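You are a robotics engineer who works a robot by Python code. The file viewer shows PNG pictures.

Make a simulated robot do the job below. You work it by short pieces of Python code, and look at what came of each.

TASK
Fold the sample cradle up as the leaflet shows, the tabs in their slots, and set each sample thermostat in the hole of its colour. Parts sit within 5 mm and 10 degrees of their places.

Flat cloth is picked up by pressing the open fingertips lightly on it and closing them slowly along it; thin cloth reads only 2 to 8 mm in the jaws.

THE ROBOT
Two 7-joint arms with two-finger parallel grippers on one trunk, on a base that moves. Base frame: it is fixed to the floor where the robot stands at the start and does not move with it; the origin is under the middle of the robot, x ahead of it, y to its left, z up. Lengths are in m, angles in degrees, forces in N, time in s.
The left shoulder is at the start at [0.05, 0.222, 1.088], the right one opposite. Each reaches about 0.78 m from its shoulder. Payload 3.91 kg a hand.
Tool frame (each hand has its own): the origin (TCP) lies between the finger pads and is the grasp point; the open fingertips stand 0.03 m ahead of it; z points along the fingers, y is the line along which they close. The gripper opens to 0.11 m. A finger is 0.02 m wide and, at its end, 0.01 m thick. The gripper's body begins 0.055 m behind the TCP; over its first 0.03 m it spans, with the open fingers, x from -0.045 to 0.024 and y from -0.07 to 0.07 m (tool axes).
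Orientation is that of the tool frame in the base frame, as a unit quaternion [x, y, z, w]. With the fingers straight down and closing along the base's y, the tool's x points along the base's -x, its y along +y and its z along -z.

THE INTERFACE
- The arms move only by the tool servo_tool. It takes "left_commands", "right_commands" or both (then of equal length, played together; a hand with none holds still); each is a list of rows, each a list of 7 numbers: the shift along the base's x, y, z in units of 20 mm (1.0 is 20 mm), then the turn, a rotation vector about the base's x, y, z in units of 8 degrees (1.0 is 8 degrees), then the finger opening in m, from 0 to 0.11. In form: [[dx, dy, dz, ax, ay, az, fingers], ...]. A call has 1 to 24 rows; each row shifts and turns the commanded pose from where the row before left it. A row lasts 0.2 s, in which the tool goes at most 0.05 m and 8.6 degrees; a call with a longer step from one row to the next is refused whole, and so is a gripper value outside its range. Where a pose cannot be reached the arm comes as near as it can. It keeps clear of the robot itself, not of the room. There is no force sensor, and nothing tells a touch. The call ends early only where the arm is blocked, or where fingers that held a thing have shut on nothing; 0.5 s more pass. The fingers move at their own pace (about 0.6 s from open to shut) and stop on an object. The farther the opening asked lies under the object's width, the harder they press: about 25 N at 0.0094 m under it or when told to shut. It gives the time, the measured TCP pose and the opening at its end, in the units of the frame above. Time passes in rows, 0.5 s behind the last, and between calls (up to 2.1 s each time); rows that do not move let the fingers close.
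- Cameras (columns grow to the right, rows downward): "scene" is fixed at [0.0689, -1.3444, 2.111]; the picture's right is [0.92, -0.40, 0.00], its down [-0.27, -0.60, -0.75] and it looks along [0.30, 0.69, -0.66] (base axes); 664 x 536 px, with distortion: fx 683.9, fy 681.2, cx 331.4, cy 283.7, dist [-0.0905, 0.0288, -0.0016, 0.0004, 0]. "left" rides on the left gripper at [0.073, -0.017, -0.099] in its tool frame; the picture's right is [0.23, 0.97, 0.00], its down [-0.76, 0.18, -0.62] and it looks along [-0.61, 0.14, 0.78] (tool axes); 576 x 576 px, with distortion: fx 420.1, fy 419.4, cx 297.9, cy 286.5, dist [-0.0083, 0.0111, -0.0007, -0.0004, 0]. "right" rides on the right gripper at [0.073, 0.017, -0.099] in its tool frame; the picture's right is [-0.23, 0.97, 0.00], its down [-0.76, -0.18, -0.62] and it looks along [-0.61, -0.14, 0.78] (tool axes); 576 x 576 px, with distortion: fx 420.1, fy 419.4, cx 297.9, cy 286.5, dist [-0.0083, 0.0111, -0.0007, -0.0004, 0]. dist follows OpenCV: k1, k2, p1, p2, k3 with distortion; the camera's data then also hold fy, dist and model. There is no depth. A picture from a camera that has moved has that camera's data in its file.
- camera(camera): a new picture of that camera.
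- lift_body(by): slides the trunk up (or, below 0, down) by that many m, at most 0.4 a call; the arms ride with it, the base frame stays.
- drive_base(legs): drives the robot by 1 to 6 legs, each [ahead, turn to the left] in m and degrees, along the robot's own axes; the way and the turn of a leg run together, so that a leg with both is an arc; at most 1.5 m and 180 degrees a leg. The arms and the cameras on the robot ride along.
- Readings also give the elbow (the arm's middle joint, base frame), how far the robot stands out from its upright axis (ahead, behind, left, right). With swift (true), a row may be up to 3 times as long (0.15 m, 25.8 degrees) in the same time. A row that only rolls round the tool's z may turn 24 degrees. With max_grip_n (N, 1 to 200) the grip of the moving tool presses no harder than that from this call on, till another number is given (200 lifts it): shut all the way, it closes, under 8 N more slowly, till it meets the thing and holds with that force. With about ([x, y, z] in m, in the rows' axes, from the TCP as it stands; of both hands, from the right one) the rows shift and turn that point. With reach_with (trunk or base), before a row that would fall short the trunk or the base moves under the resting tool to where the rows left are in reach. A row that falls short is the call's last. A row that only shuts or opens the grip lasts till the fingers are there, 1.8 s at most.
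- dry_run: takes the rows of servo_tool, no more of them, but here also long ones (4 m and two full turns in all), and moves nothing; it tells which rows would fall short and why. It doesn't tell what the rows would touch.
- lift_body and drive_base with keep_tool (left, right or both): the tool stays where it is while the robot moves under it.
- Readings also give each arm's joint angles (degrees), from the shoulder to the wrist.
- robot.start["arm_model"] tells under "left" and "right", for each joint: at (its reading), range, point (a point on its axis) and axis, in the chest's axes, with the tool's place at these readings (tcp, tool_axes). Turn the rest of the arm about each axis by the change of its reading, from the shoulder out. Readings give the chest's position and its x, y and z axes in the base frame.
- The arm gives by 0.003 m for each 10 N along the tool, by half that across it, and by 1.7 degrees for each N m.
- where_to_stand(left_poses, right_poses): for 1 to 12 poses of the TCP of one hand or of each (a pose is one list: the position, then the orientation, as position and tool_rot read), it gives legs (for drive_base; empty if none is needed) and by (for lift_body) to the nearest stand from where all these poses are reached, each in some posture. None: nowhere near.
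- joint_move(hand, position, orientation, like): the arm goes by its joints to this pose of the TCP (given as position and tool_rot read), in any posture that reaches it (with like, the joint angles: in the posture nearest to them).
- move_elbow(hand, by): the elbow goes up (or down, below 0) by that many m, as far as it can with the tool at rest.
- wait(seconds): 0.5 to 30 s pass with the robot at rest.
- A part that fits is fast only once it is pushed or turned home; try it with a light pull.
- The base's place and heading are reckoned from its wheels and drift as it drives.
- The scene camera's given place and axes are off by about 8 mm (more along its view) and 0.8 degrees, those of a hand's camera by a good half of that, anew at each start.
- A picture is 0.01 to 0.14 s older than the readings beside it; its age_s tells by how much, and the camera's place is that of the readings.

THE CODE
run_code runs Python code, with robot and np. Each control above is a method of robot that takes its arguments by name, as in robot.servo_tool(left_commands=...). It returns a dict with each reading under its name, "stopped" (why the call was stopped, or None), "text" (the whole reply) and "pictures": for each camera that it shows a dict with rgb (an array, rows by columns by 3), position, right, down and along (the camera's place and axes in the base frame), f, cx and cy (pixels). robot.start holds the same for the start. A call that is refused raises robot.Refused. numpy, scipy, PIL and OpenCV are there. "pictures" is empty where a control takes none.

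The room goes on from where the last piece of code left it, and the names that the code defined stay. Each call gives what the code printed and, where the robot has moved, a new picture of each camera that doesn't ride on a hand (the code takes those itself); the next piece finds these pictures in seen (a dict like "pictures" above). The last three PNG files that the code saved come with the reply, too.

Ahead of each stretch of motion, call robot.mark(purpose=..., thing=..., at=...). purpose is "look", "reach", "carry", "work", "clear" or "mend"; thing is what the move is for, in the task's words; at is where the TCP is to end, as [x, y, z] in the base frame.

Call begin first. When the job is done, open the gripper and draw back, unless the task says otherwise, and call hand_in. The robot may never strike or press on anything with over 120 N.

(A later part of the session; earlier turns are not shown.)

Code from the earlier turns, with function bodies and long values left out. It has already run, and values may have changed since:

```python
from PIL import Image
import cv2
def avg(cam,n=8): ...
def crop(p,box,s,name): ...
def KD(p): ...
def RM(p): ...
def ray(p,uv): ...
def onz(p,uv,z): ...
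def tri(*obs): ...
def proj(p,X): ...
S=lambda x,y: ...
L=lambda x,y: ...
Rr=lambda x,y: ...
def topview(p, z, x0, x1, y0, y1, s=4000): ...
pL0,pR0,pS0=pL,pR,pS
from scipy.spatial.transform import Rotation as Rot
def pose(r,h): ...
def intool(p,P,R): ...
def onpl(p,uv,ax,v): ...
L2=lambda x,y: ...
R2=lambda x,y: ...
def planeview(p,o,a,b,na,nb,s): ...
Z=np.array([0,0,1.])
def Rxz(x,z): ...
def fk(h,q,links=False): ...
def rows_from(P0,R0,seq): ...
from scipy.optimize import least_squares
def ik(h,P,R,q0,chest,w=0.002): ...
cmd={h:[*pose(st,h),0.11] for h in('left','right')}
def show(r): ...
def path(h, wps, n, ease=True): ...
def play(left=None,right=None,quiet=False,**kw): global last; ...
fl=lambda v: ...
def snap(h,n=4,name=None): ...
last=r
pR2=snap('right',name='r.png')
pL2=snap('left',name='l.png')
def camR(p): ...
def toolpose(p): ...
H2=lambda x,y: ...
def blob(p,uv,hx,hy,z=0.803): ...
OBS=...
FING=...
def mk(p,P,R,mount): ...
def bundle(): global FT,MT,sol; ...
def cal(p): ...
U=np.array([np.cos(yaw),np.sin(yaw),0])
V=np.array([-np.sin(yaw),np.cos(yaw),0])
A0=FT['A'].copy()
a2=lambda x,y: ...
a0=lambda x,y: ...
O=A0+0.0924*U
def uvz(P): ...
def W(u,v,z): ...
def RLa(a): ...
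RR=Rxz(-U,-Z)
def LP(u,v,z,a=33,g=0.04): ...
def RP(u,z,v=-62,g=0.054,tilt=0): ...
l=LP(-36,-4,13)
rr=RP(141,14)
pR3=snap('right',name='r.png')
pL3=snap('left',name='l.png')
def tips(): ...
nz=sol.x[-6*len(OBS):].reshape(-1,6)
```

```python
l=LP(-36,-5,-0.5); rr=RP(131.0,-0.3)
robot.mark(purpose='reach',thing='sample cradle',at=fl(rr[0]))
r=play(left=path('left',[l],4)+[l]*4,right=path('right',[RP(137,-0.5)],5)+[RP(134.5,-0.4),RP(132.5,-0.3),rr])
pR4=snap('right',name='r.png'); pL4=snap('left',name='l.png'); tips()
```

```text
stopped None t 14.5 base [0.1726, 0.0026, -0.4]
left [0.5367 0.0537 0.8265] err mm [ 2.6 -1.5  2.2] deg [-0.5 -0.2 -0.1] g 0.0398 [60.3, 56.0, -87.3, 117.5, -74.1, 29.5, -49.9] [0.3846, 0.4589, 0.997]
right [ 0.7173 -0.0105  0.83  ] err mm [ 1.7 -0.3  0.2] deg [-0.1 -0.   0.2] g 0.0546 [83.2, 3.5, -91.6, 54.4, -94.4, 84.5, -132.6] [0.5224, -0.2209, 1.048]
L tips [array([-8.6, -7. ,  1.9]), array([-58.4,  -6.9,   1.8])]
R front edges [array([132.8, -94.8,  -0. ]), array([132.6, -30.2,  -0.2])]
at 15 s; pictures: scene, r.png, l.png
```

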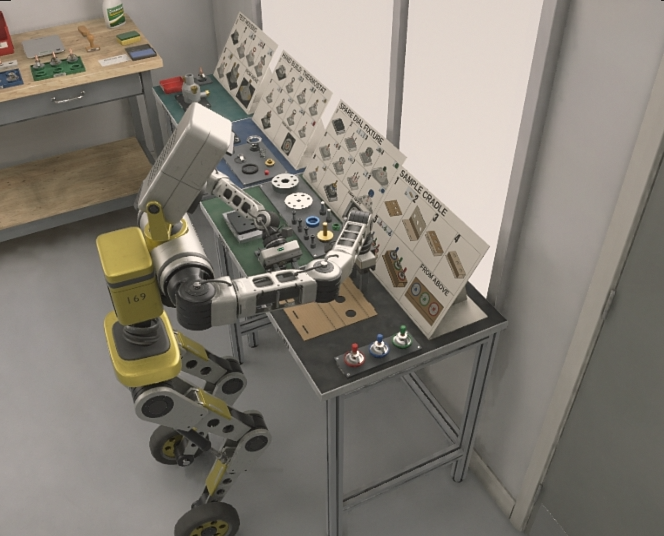

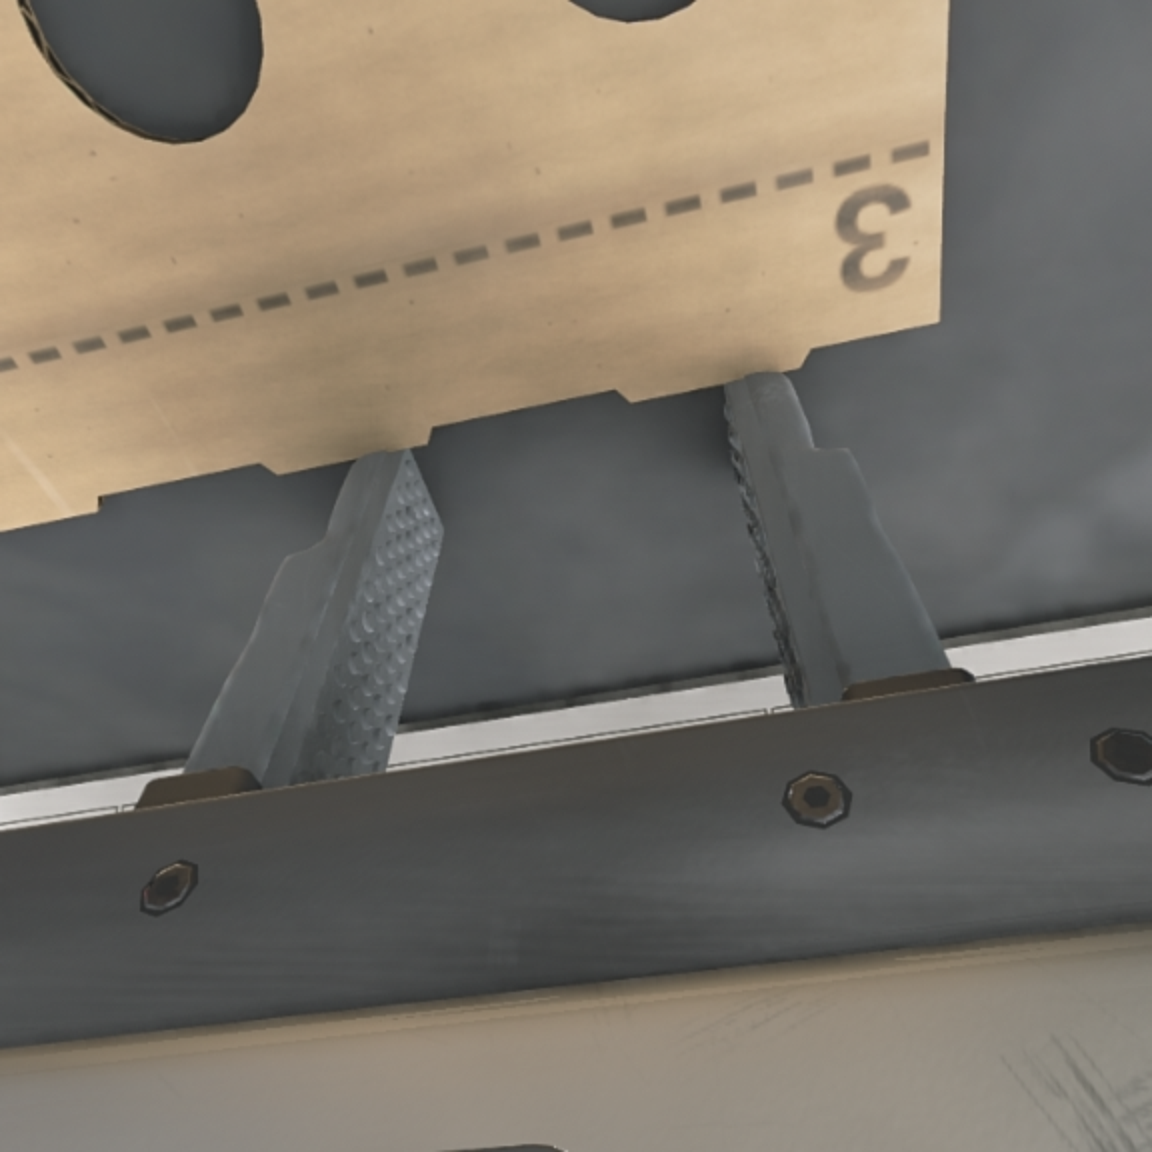

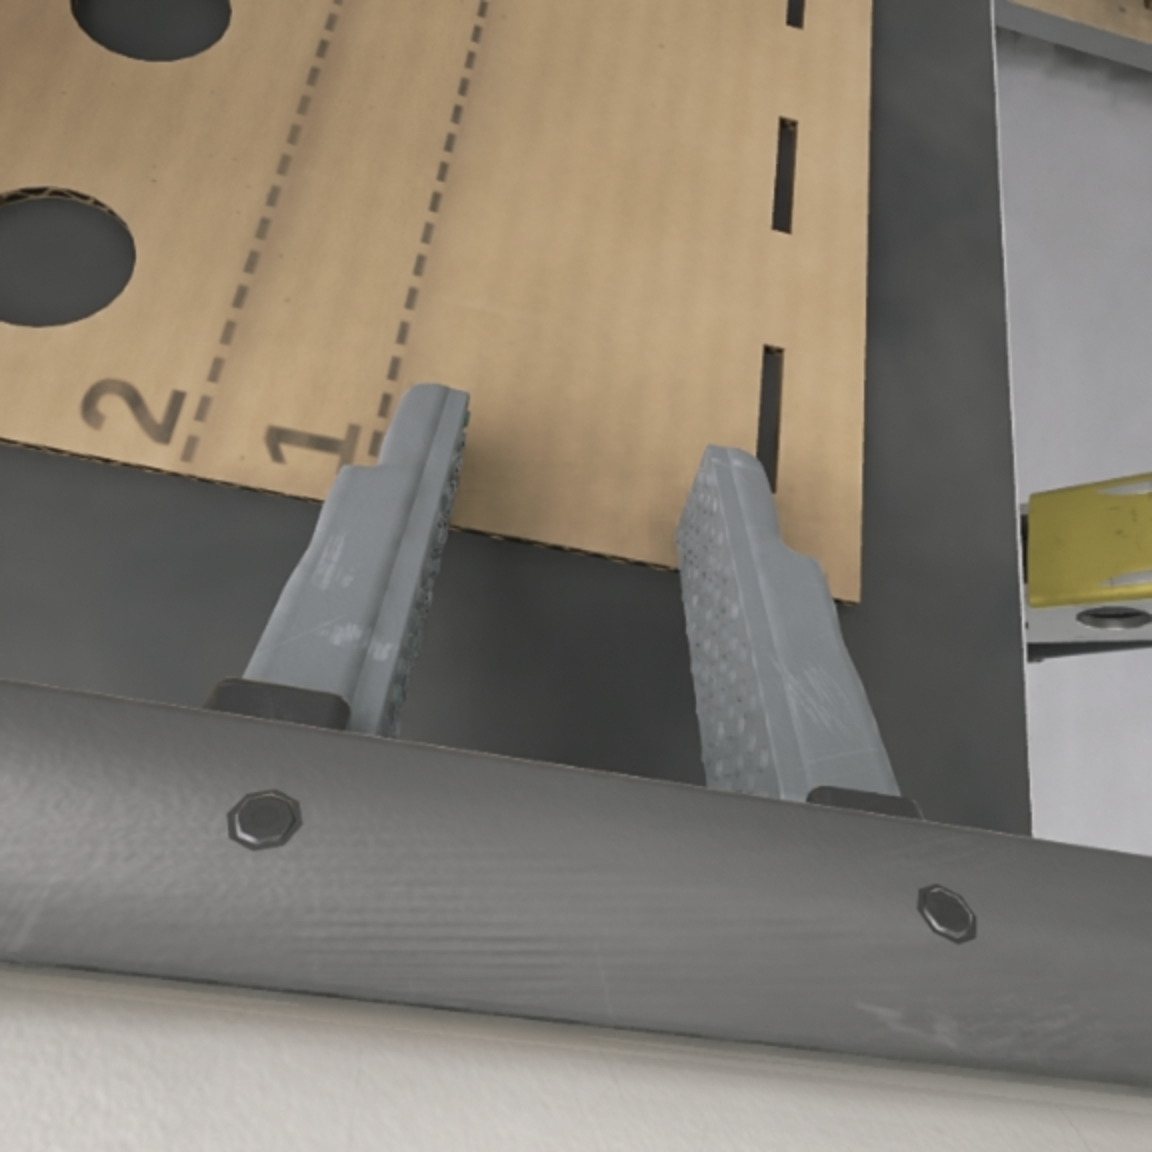

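```python
def pnp(p,d):
    P0,R0=toolpose(p); X=np.array([FT[k] if isinstance(k,str) else W(*k) for k in d]); uv=np.array(list(d.values()))
    def f(z): return np.r_[(proj(mk(p,P0+z[:3],Rot.from_rotvec(z[3:])*R0,MT[p['hand']]),X)-uv).ravel()/.4,z/[.003,.003,.001,.002,.002,.01]]
    s=least_squares(f,np.zeros(6),x_scale=1e-3); P=P0+s.x[:3]; R=Rot.from_rotvec(s.x[3:])*R0
    print('pnp',(s.x[:3]*1000).round(1),np.degrees(s.x[3:]).round(2),'res',np.abs(s.fun[:-6]).max()*.4,'tip',uvz(P+R.apply([.01 if p['hand']=='right' else -.01,0,.03])).round(1))
    return mk(p,P,R,MT[p['hand']])
cL=pnp(pL4,dict(A=H2(861,602),s1r=H2(773.5,346.5),s2l=H2(781.5,232),s2r=H2(788.5,118.5),s3l=H2(795,27),d2a=H2(191,449)))
_=pnp(pR4,dict(C=H2(940,321),t1a=H2(802,368),t1b=H2(632,404),t2a=H2(428,444),t2b=H2(278,475),t3a=H2(99,511),d3a=H2(910,151)))
```

```text
pnp [-1.1  0.8  0.7] [0.04 0.02 0.  ] res 0.5432336687248949 tip [-34.1  -6.6   3. ]
pnp [-0.1  0.2 -1.1] [-0.01  0.   -0.05] res 0.3457153231062762 tip [133.1 -62.2  -0.4]
at 15 s; pictures: none, as the robot has not moved
```

```python
def arc1(th,r):
    t=np.radians(th); return RP(r*np.cos(t)+1.5*np.sin(t),1.2+r*np.sin(t)-1.5*np.cos(t))
ths=[0.6,3,7,12,18,24,30,36,41,45]
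seq=[arc1(t,130.5-2.0*t/45) for t in ths]
robot.mark(purpose='work',thing='sample cradle, fold 1',at=fl(seq[-1][0]))
r=play(right=seq)
pR5=snap('right',2,name='r.png'); pL5=snap('left',2,name='l.png'); tips()
crop(avg('scene',3),(255,215,405,365),7,'a.png')
```

```text
stopped None t 17.0 base [0.1726, 0.0026, -0.4]
left [0.5367 0.0537 0.8265] err mm [ 2.6 -1.5  2.2] deg [-0.5 -0.2 -0.1] g 0.0398 [60.3, 56.0, -87.3, 117.5, -74.1, 29.5, -49.9] [0.3846, 0.4589, 0.997]
right [ 0.6774 -0.0141  0.9204] err mm [ 0.8 -1.4 -0.7] deg [-0.1 -0.   0.3] g 0.0543 [91.6, 10.2, -87.4, 71.7, -89.4, 93.3, -122.4] [0.5193, -0.2552, 1.0945]
L tips [array([-8.6, -7. ,  1.9]), array([-58.4,  -6.9,   1.8])]
R front edges [array([ 92.8, -95.7,  90.4]), array([ 92.5, -31.4,  90.2])]
at 17 s; pictures: scene, r.png, l.png, a.png
```

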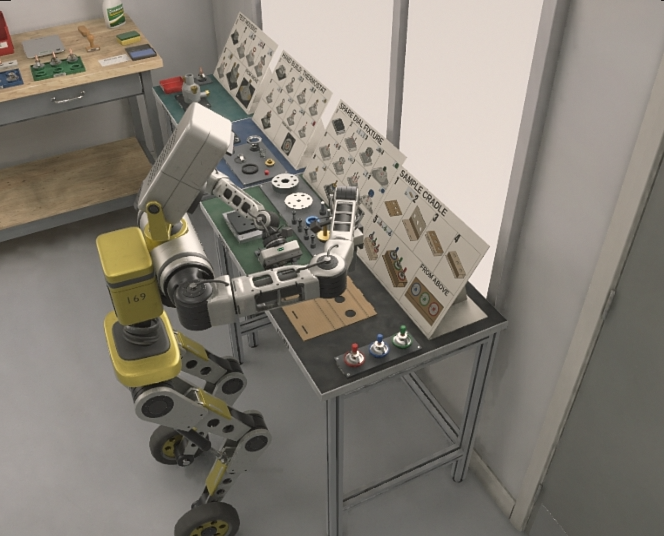

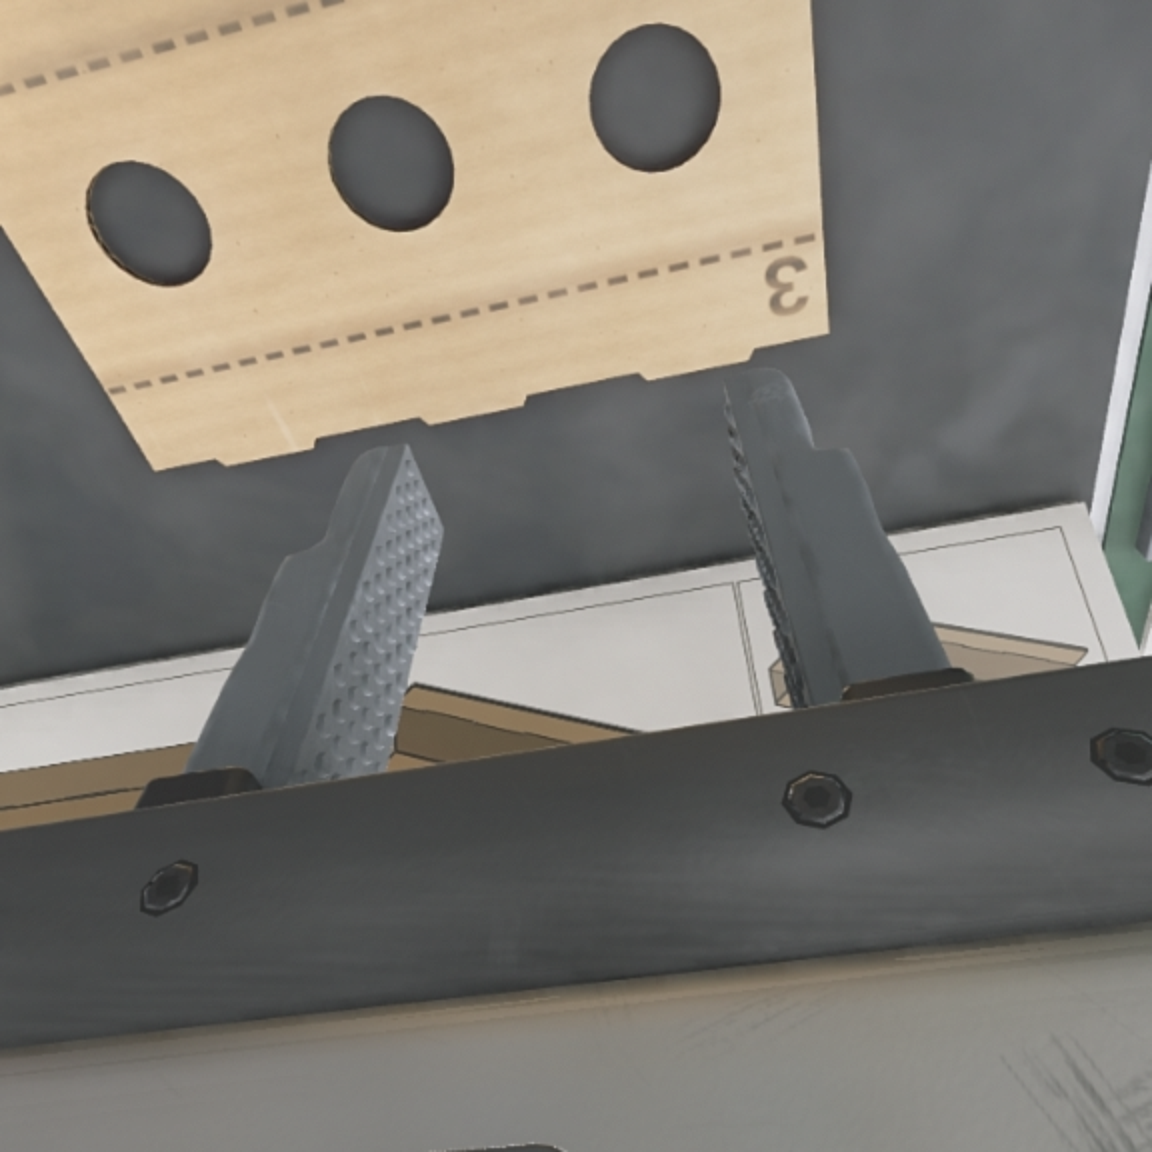

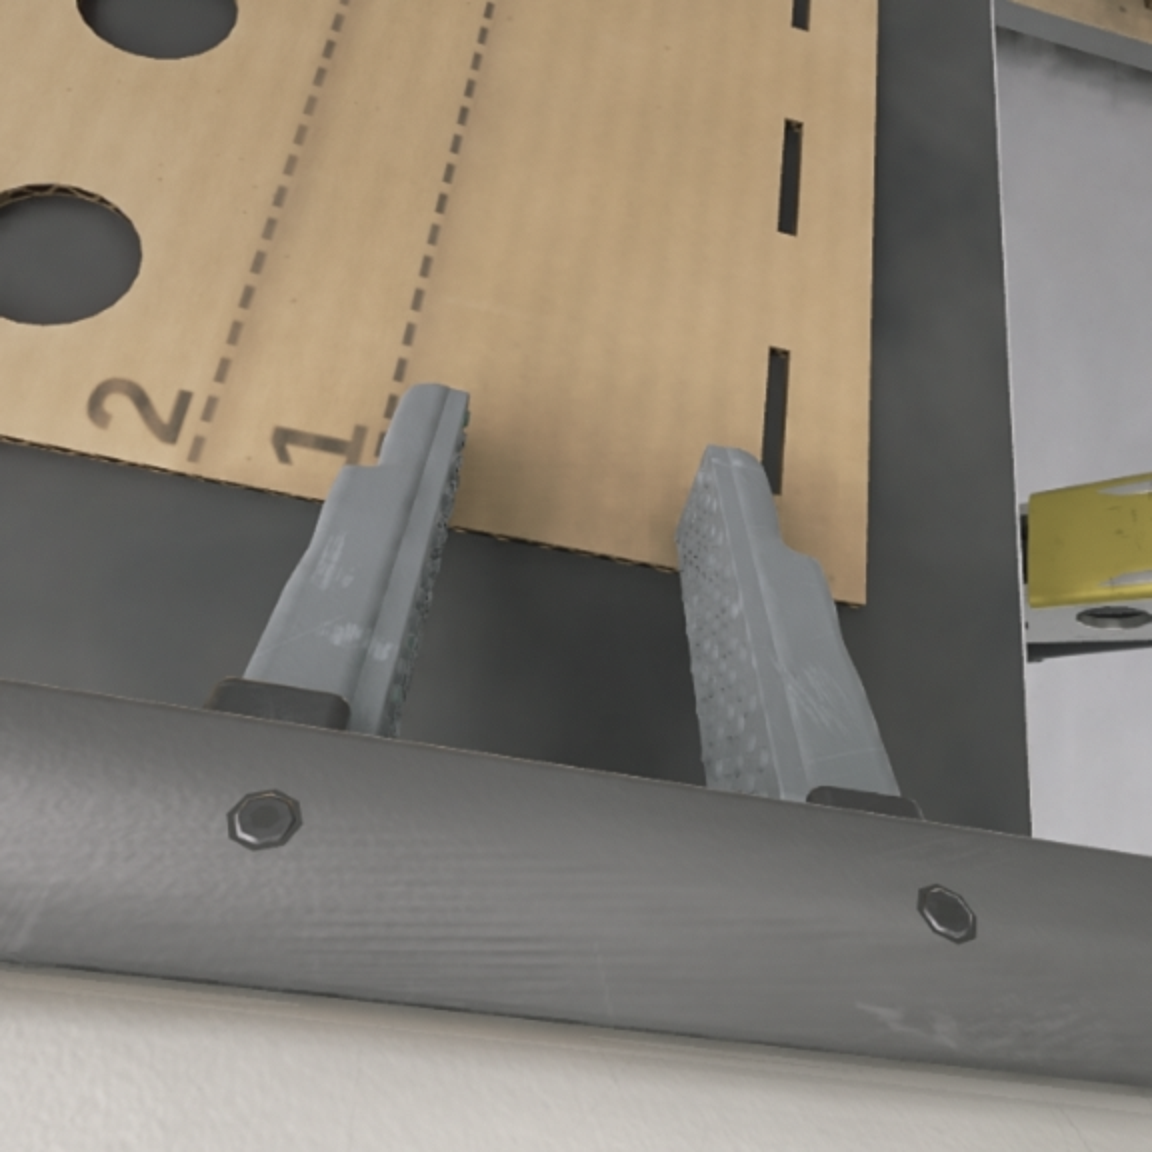

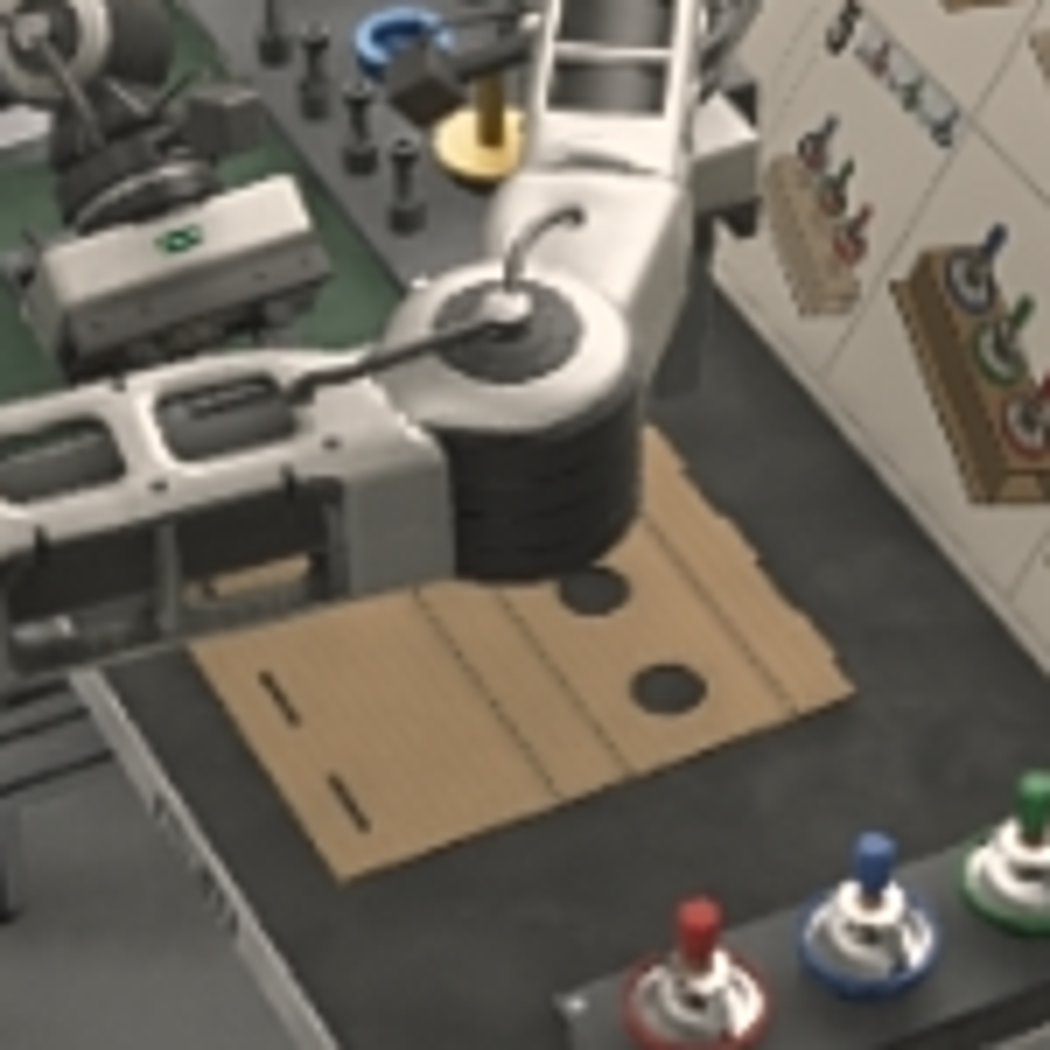

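```python
def panel(s,v,n,th,base=(0,0,0)):
    # s: flat coordinate from crease 1; n: offset from mid-plane toward printed (inner) face; th: crease angles
    p=np.array([0.,1.5]); a=0; s0=0
    if s>0:
        for c,nx,t in zip((0,30,102),(30,102,1e9),th):
            a+=np.radians(t); s0=c
            if s<=nx: break
            p=p+(nx-c)*np.array([np.cos(a),np.sin(a)])
    p=p+(s-s0)*np.array([np.cos(a),np.sin(a)])+n*np.array([-np.sin(a),np.cos(a)])
    b=np.radians(base[2])
    return W(base[0]+p[0]*np.cos(b)-v*np.sin(b),base[1]+p[0]*np.sin(b)+v*np.cos(b),p[1])
g4=cv2.cvtColor(pL4['rgb'],cv2.COLOR_RGB2GRAY).astype(np.float32); g5=cv2.cvtColor(pL5['rgb'],cv2.COLOR_RGB2GRAY).astype(np.float32)
for nm,(x,y,w) in dict(two=(68,207,28),one=(156,221,24),h1=(35,128,34),h2=(76,18,17),slot=(390,115,20),slot1=(386,175,15)).items():
    M=np.float32([[1,0,x-w+3],[0,1,y-w]]); _,M=cv2.findTransformECC(g4[y-w//1:y+w,x-w:x+w] if nm!='one' else g4[y-w:y+10,x-w:x+w],g5,M,cv2.MOTION_TRANSLATION)
    d=M[:,2]-[x-w,y-w]; X=onz(cL,(x,y),O[2]+.003); X2=onz(cL,np.array([x,y])+d,O[2]+.003); print(nm,d,uvz(X).round(1),(uvz(X2)-uvz(X)).round(2))
print(uvz(cL['position']))
_=pnp(pR5,dict(C=H2(829,332),t1a=H2(750,359),t1b=H2(648,381),t2a=H2(523,405),t2b=H2(430,425),t3a=H2(314,448),D=H2(155,471),d3a=H2(805,239)))
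```

```text
two [ 3.2814 -0.2118] [42.1 -8.8  3. ] [-0.98 -0.32  0.  ]
one [3.3351 0.4831] [ 12.7 -10.1   3. ] [-1.15 -0.07  0.  ]
h1 [ 3.1583 -0.9573] [ 61.7 -36.9   3. ] [-0.86 -0.69  0.  ]
h2 [ 4.1704 -1.1359] [ 63.4 -91.7   3. ] [-1.28 -1.14  0.  ]
slot [2.8161 0.974 ] [-72.  -83.5   3. ] [-1.34  0.14  0.  ]
slot1 [2.9565 1.1637] [-71.9 -51.7   3. ] [-1.33  0.23  0.  ]
[-19.3389  56.1397 144.5714]
pnp [ 0.7  1.3 -1.9] [-0.01  0.01  0.03] res 0.6072857566203709 tip [ 93.4 -62.   88.9]
at 17 s; pictures: none, as the robot has not moved
```

```python
d=W(-1.3,0.2,0)-O; O=O+d
for k in FT: FT[k]=FT[k]+d
l=LP(-38.5,-4.5,-2.5)
Ls=[LP(-34.5,-6,5),LP(-37,-5,6),LP(-38.5,-4.5,5.5),LP(-38.5,-4.5,4),LP(-38.5,-4.5,1),l]
Rs=path('right',[RP(139,14),RP(137,-0.5)],8)+[RP(134,-0.4),RP(131.8,-0.3),RP(131.2,0.3)]+[arc1(2,130.8),arc1(5,130.2),arc1(8,129.5)]
robot.mark(purpose='mend',thing='sample cradle, fold 1',at=fl(Rs[-1][0]))
r=play(left=Ls+[l]*(len(Rs)-len(Ls)),right=Rs)
pR6=snap('right',1,name='r.png'); pL6=snap('left',1,name='l.png'); tips()
crop(avg('scene',2),(255,215,405,365),7,'a.png')
```

```text
stopped None t 20.2 base [0.1726, 0.0026, -0.4]
left [0.53   0.055  0.8271] err mm [-0.3 -0.7  4.8] deg [-0.8 -0.3 -0.1] g 0.0398 [59.8, 56.7, -87.5, 118.7, -74.7, 28.8, -49.8] [0.3847, 0.4592, 0.9953]
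right [ 0.7137 -0.0111  0.8475] err mm [ 2.  -0.8 -0.3] deg [-0.2 -0.4 -0. ] g 0.0545 [85.0, 4.7, -91.1, 57.4, -93.8, 86.0, -130.8] [0.524, -0.2247, 1.0563]
L tips [array([-13.9,  -5.6,   2.6]), array([-63.7,  -5.4,   2.4])]
R front edges [array([130.5, -95.3,  17.5]), array([130.6, -30.8,  17.2])]
at 20 s; pictures: scene, r.png, l.png, a.png
```

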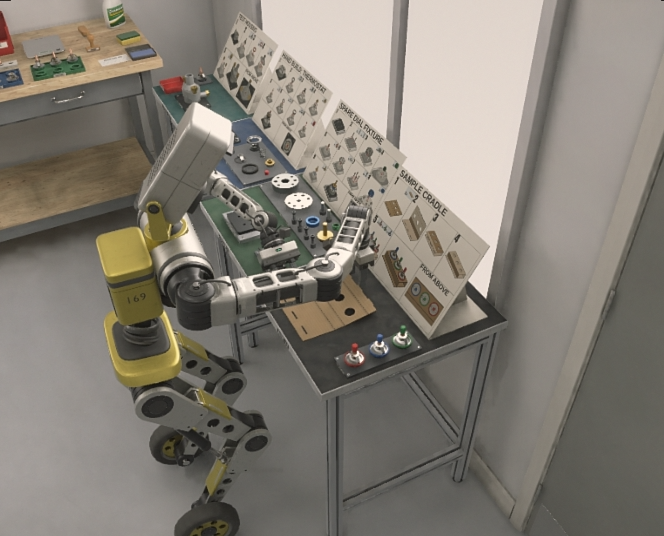

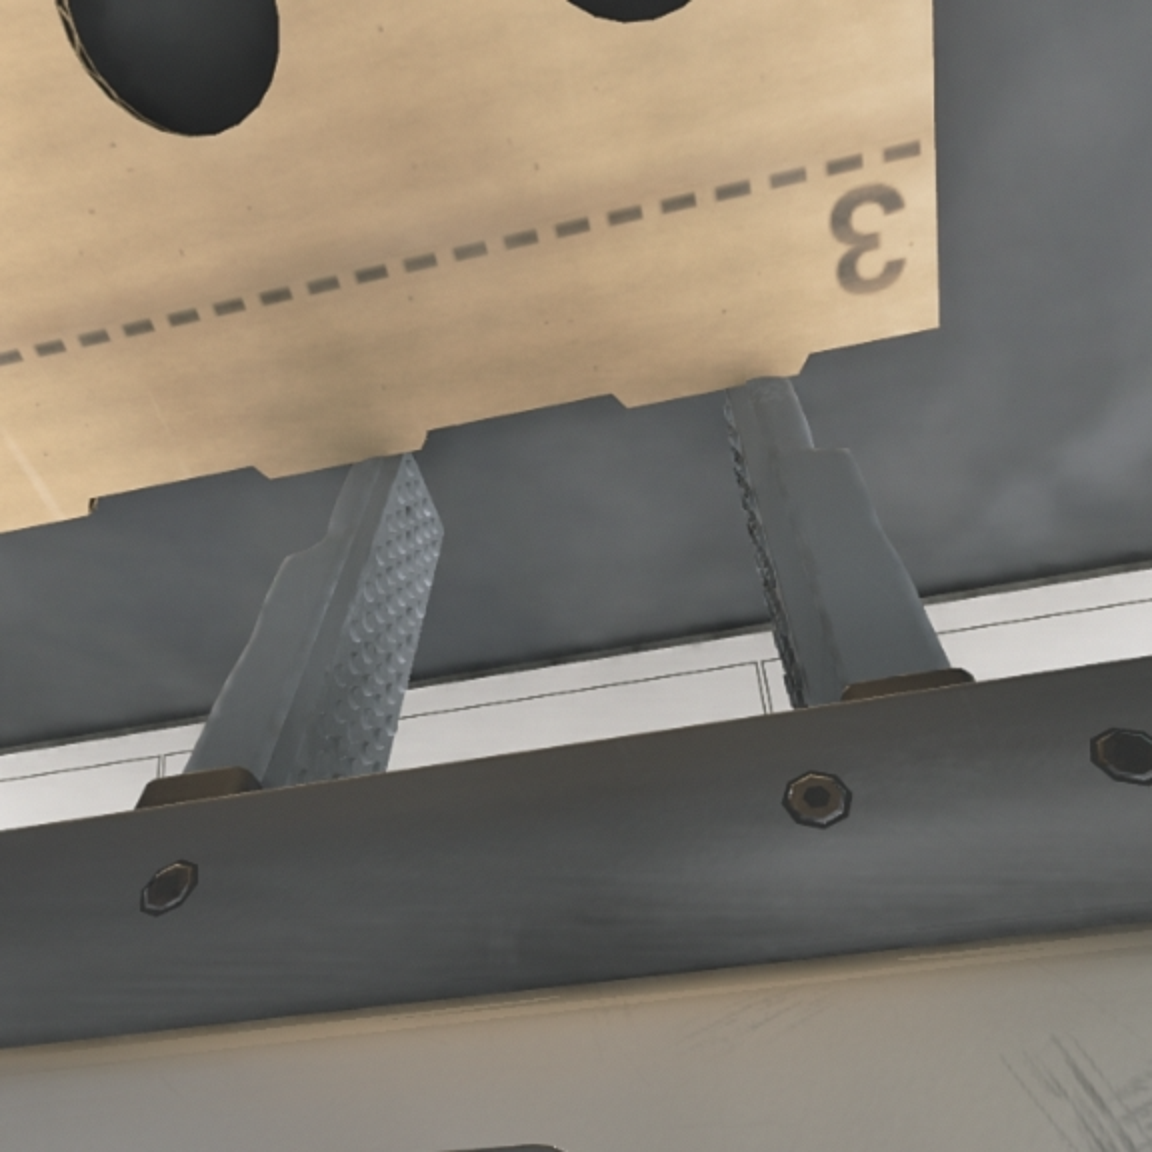

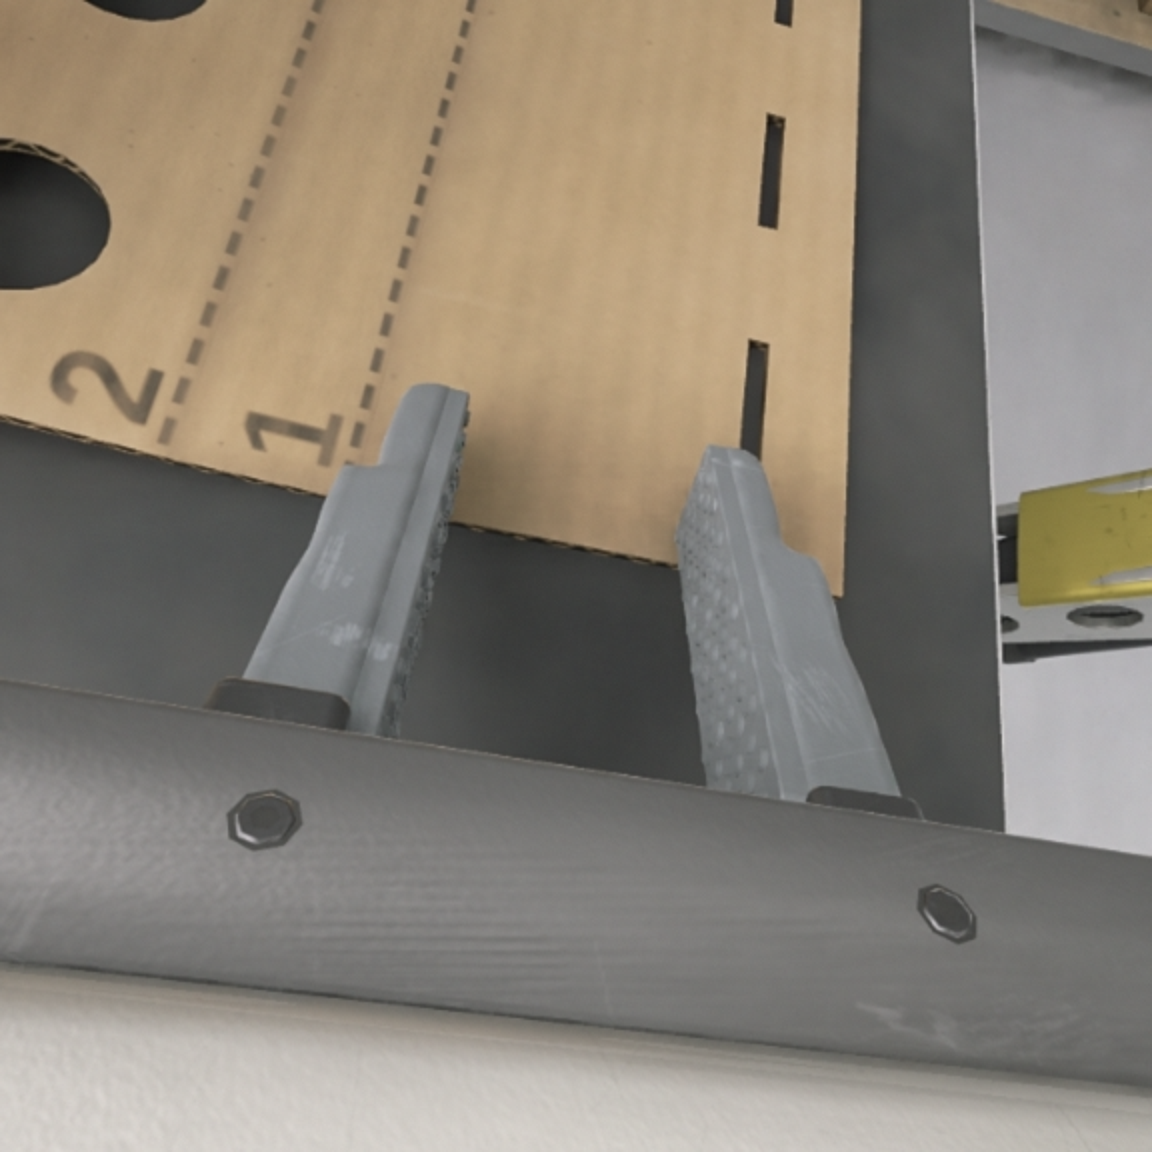

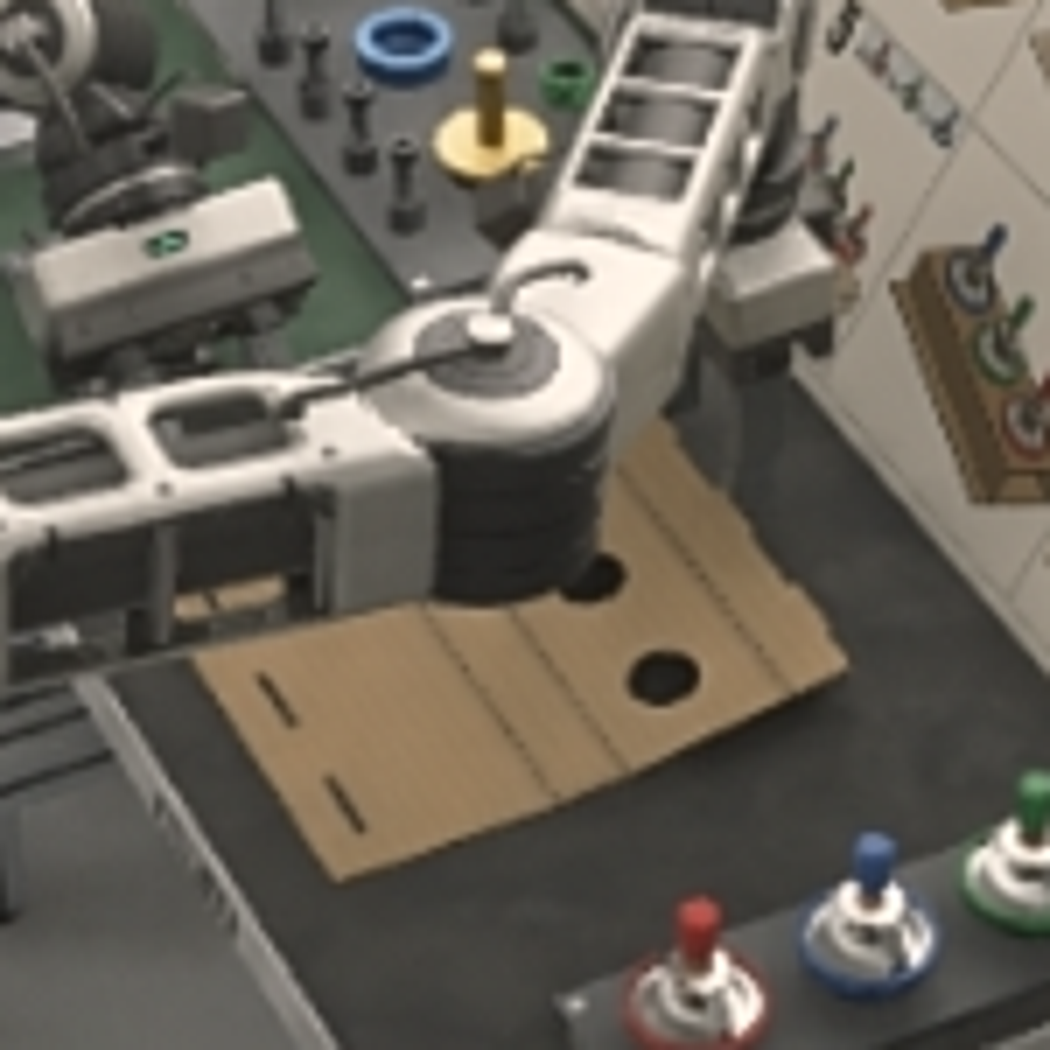

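```python
# calibrate the scene camera on the flat blank
so={'A':S(78,322),'B':S(316,686),'C':S(633,134),'D':S(904,467),'h1':S(520,246),'h2':S(601,355),'h3':S(687,467),'s1':S(169,365),'s2':S(245,478),'s3':S(324,597)}
def scam(p,z):
    q=dict(p); q['position']=np.array(p['position'])+z[:3]; q['right'],q['down'],q['along']=(Rot.from_rotvec(z[3:])*camR(p)).as_matrix().T; return q
s=least_squares(lambda z:np.r_[(proj(scam(pS0,z),[FT[k]-d0 for k in so for d0 in[W(-1.3,0.2,0)-O]])-np.array(list(so.values()))).ravel()/.25,z/([.006]*3+[.01]*3)],np.zeros(6),x_scale=1e-3); SZ=s.x; print(SZ,abs(s.fun).max())
def fit(obs,th0,b0=(0,0,0),bs=2):
    def f(x):
        o=[]
        for i,(p,d) in enumerate(obs):
            c=cal(p) if 'hand' in p else scam(p,SZ); c=dict(c); c['position']=c['position']+x[6+3*i:9+3*i]/1000
            o+=list((proj(c,[panel(*k,x[:3],x[3:6]) for k in d])-np.array(list(d.values()))).ravel()/.5)
        return np.r_[o,(x[:3]-th0)/30,(x[3:6]-b0)/bs,x[6:]/.8]
    s=least_squares(f,np.r_[th0,b0,np.zeros(3*len(obs))]); x=s.x
    print('th',x[:3].round(1),'base',x[3:6].round(1),'cams',x[6:].round(1),'res',abs(s.fun).max().round(1))
    print(' c2',uvz(panel(30,-62,0,x[:3],x[3:6])).round(1),'c3',uvz(panel(102,-62,0,x[:3],x[3:6])).round(1),'tip outer',uvz(panel(133.2,-62,-1.5,x[:3],x[3:6])).round(1))
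    return x
K_=dict(A=(-92.6,0,1.5),B=(-92.6,-200.3,1.5),C=(130.1,0,1.5),D=(130.1,-200.3,1.5),s1r=(-72.1,-52.8,1.5),s2l=(-72.1,-83.4,1.5),s2r=(-72.2,-116.8,1.5),s3l=(-72.2,-147.4,1.5),d2a=(32,-4.5,1.5),d3a=(104,-4.6,1.5),t1a=(133.2,-21.6,1.5),t1b=(133.2,-50,1.5),t2a=(133.2,-85.8,1.5),t2b=(133.2,-114.2,1.5),t3a=(133.1,-149.8,1.5))
KK=lambda **k:{K_[a]:H2(*b) for a,b in k.items()}
x=fit([(pL6,KK(A=(844,596),s1r=(759.5,341),s2l=(767.5,227),s2r=(775.5,114.5),s3l=(783,25),d2a=(168,431))),(pR6,KK(C=(939,326),t1a=(799,373),t1b=(627,408),t2a=(422,449),t2b=(270,479),t3a=(88,515),d3a=(902,150)))],[3,5,1])
p=snap('right',1); 
Image.fromarray(np.vstack([cv2.resize(q['rgb'][170:250,160:420],None,fx=5,fy=5,interpolation=cv2.INTER_CUBIC) for q in(pR4,pR6,p)])).save('r.png')
```

```text
[ 0.0028  0.001   0.0002 -0.0037  0.0103  0.0074] 1.8410588059803104
th [ 4.6  6.1 -3. ] base [-0.7 -0.5 -0.3] cams [-0.3  0.  -0.9  0.4  0.1  0.1] res 1.2
 c2 [ 28.9 -62.6   3.9] c3 [ 99.6 -63.   17.4] tip outer [130.8 -63.2  20.1]
at 20 s; pictures: r.png
```

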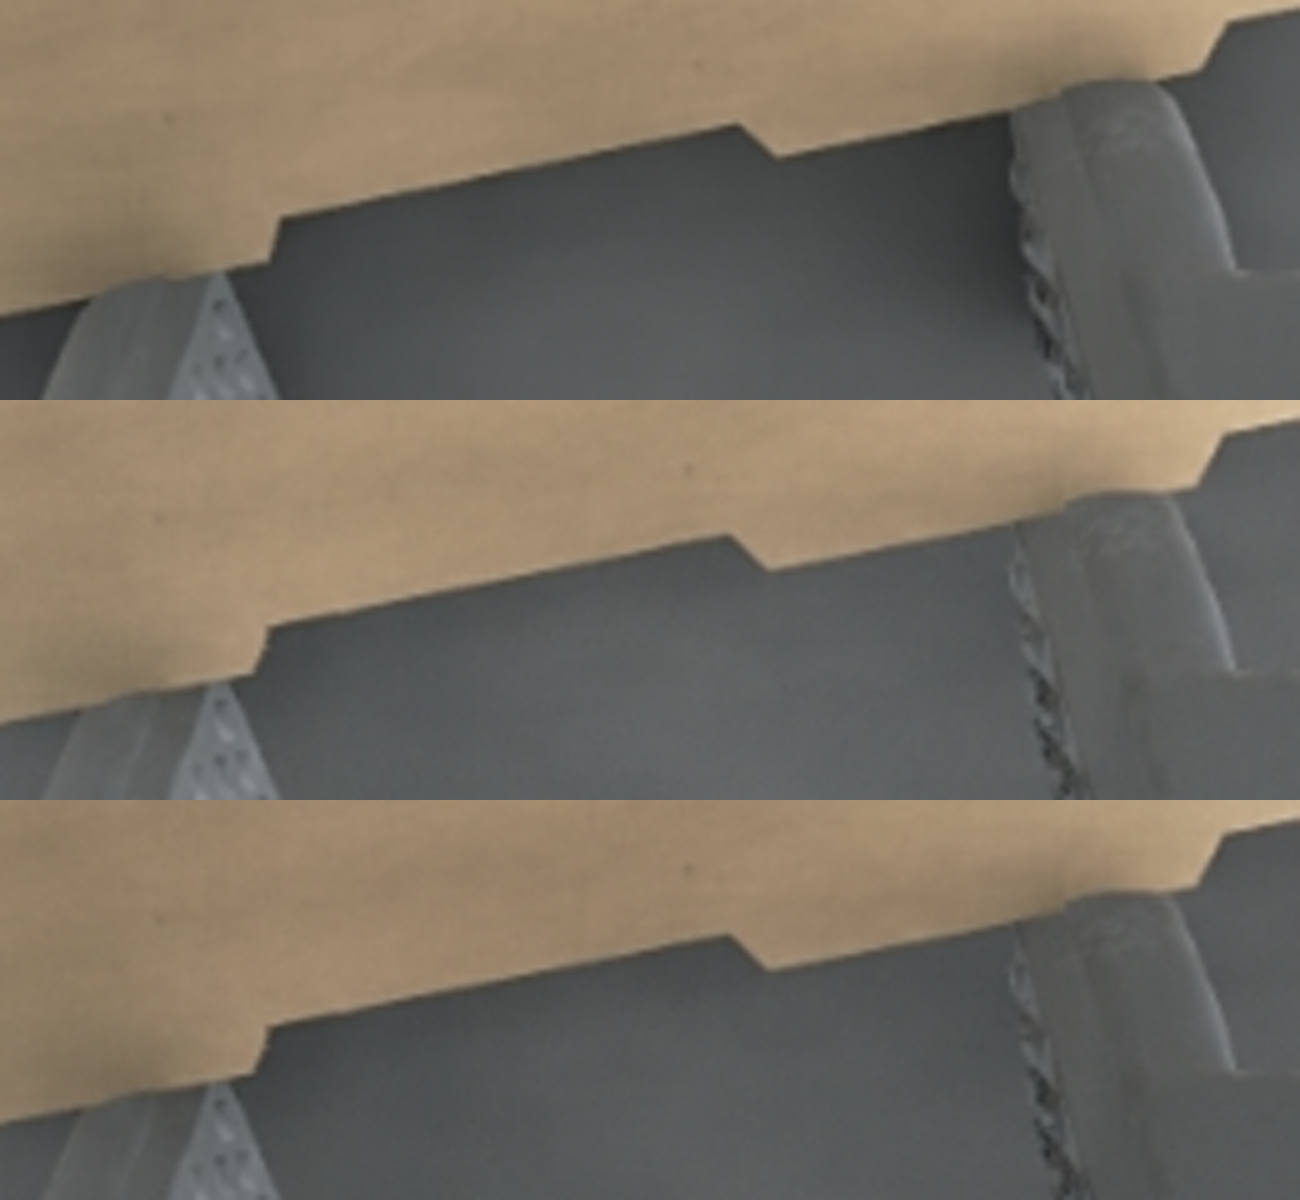

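```python
ths=[10,14,19,25,31,37,43,49,55,60]
seq=[arc1(t,np.interp(t,[8,20,30,45,60],[129.5,128.5,127.3,125,121])) for t in ths]
robot.mark(purpose='work',thing='sample cradle, fold 1',at=fl(seq[-1][0]))
r=play(right=seq)
pR7=snap('right',1,name='r.png'); pL7=snap('left',1,name='l.png'); tips()
pS7=avg('scene',2); crop(pS7,(255,215,405,365),7,'a.png')
```

```text
stopped None t 22.5 base [0.1725, 0.0026, -0.4]
left [0.53   0.0552 0.8271] err mm [-0.3 -0.5  4.8] deg [-0.8 -0.3 -0.1] g 0.0398 [59.8, 56.7, -87.5, 118.7, -74.7, 28.8, -49.8] [0.3847, 0.4592, 0.9953]
right [ 0.6443 -0.0147  0.9365] err mm [-0.9 -0.3  1.2] deg [ 0.  -0.1  0.3] g 0.0545 [92.9, 13.5, -86.2, 81.5, -88.0, 94.8, -115.8] [0.5196, -0.2734, 1.1017]
L tips [array([-13.9,  -5.4,   2.6]), array([-63.7,  -5.2,   2.4])]
R front edges [array([ 61.1, -94.5, 106.4]), array([ 60.8, -30. , 106.4])]
at 22 s; pictures: scene, r.png, l.png, a.png
```

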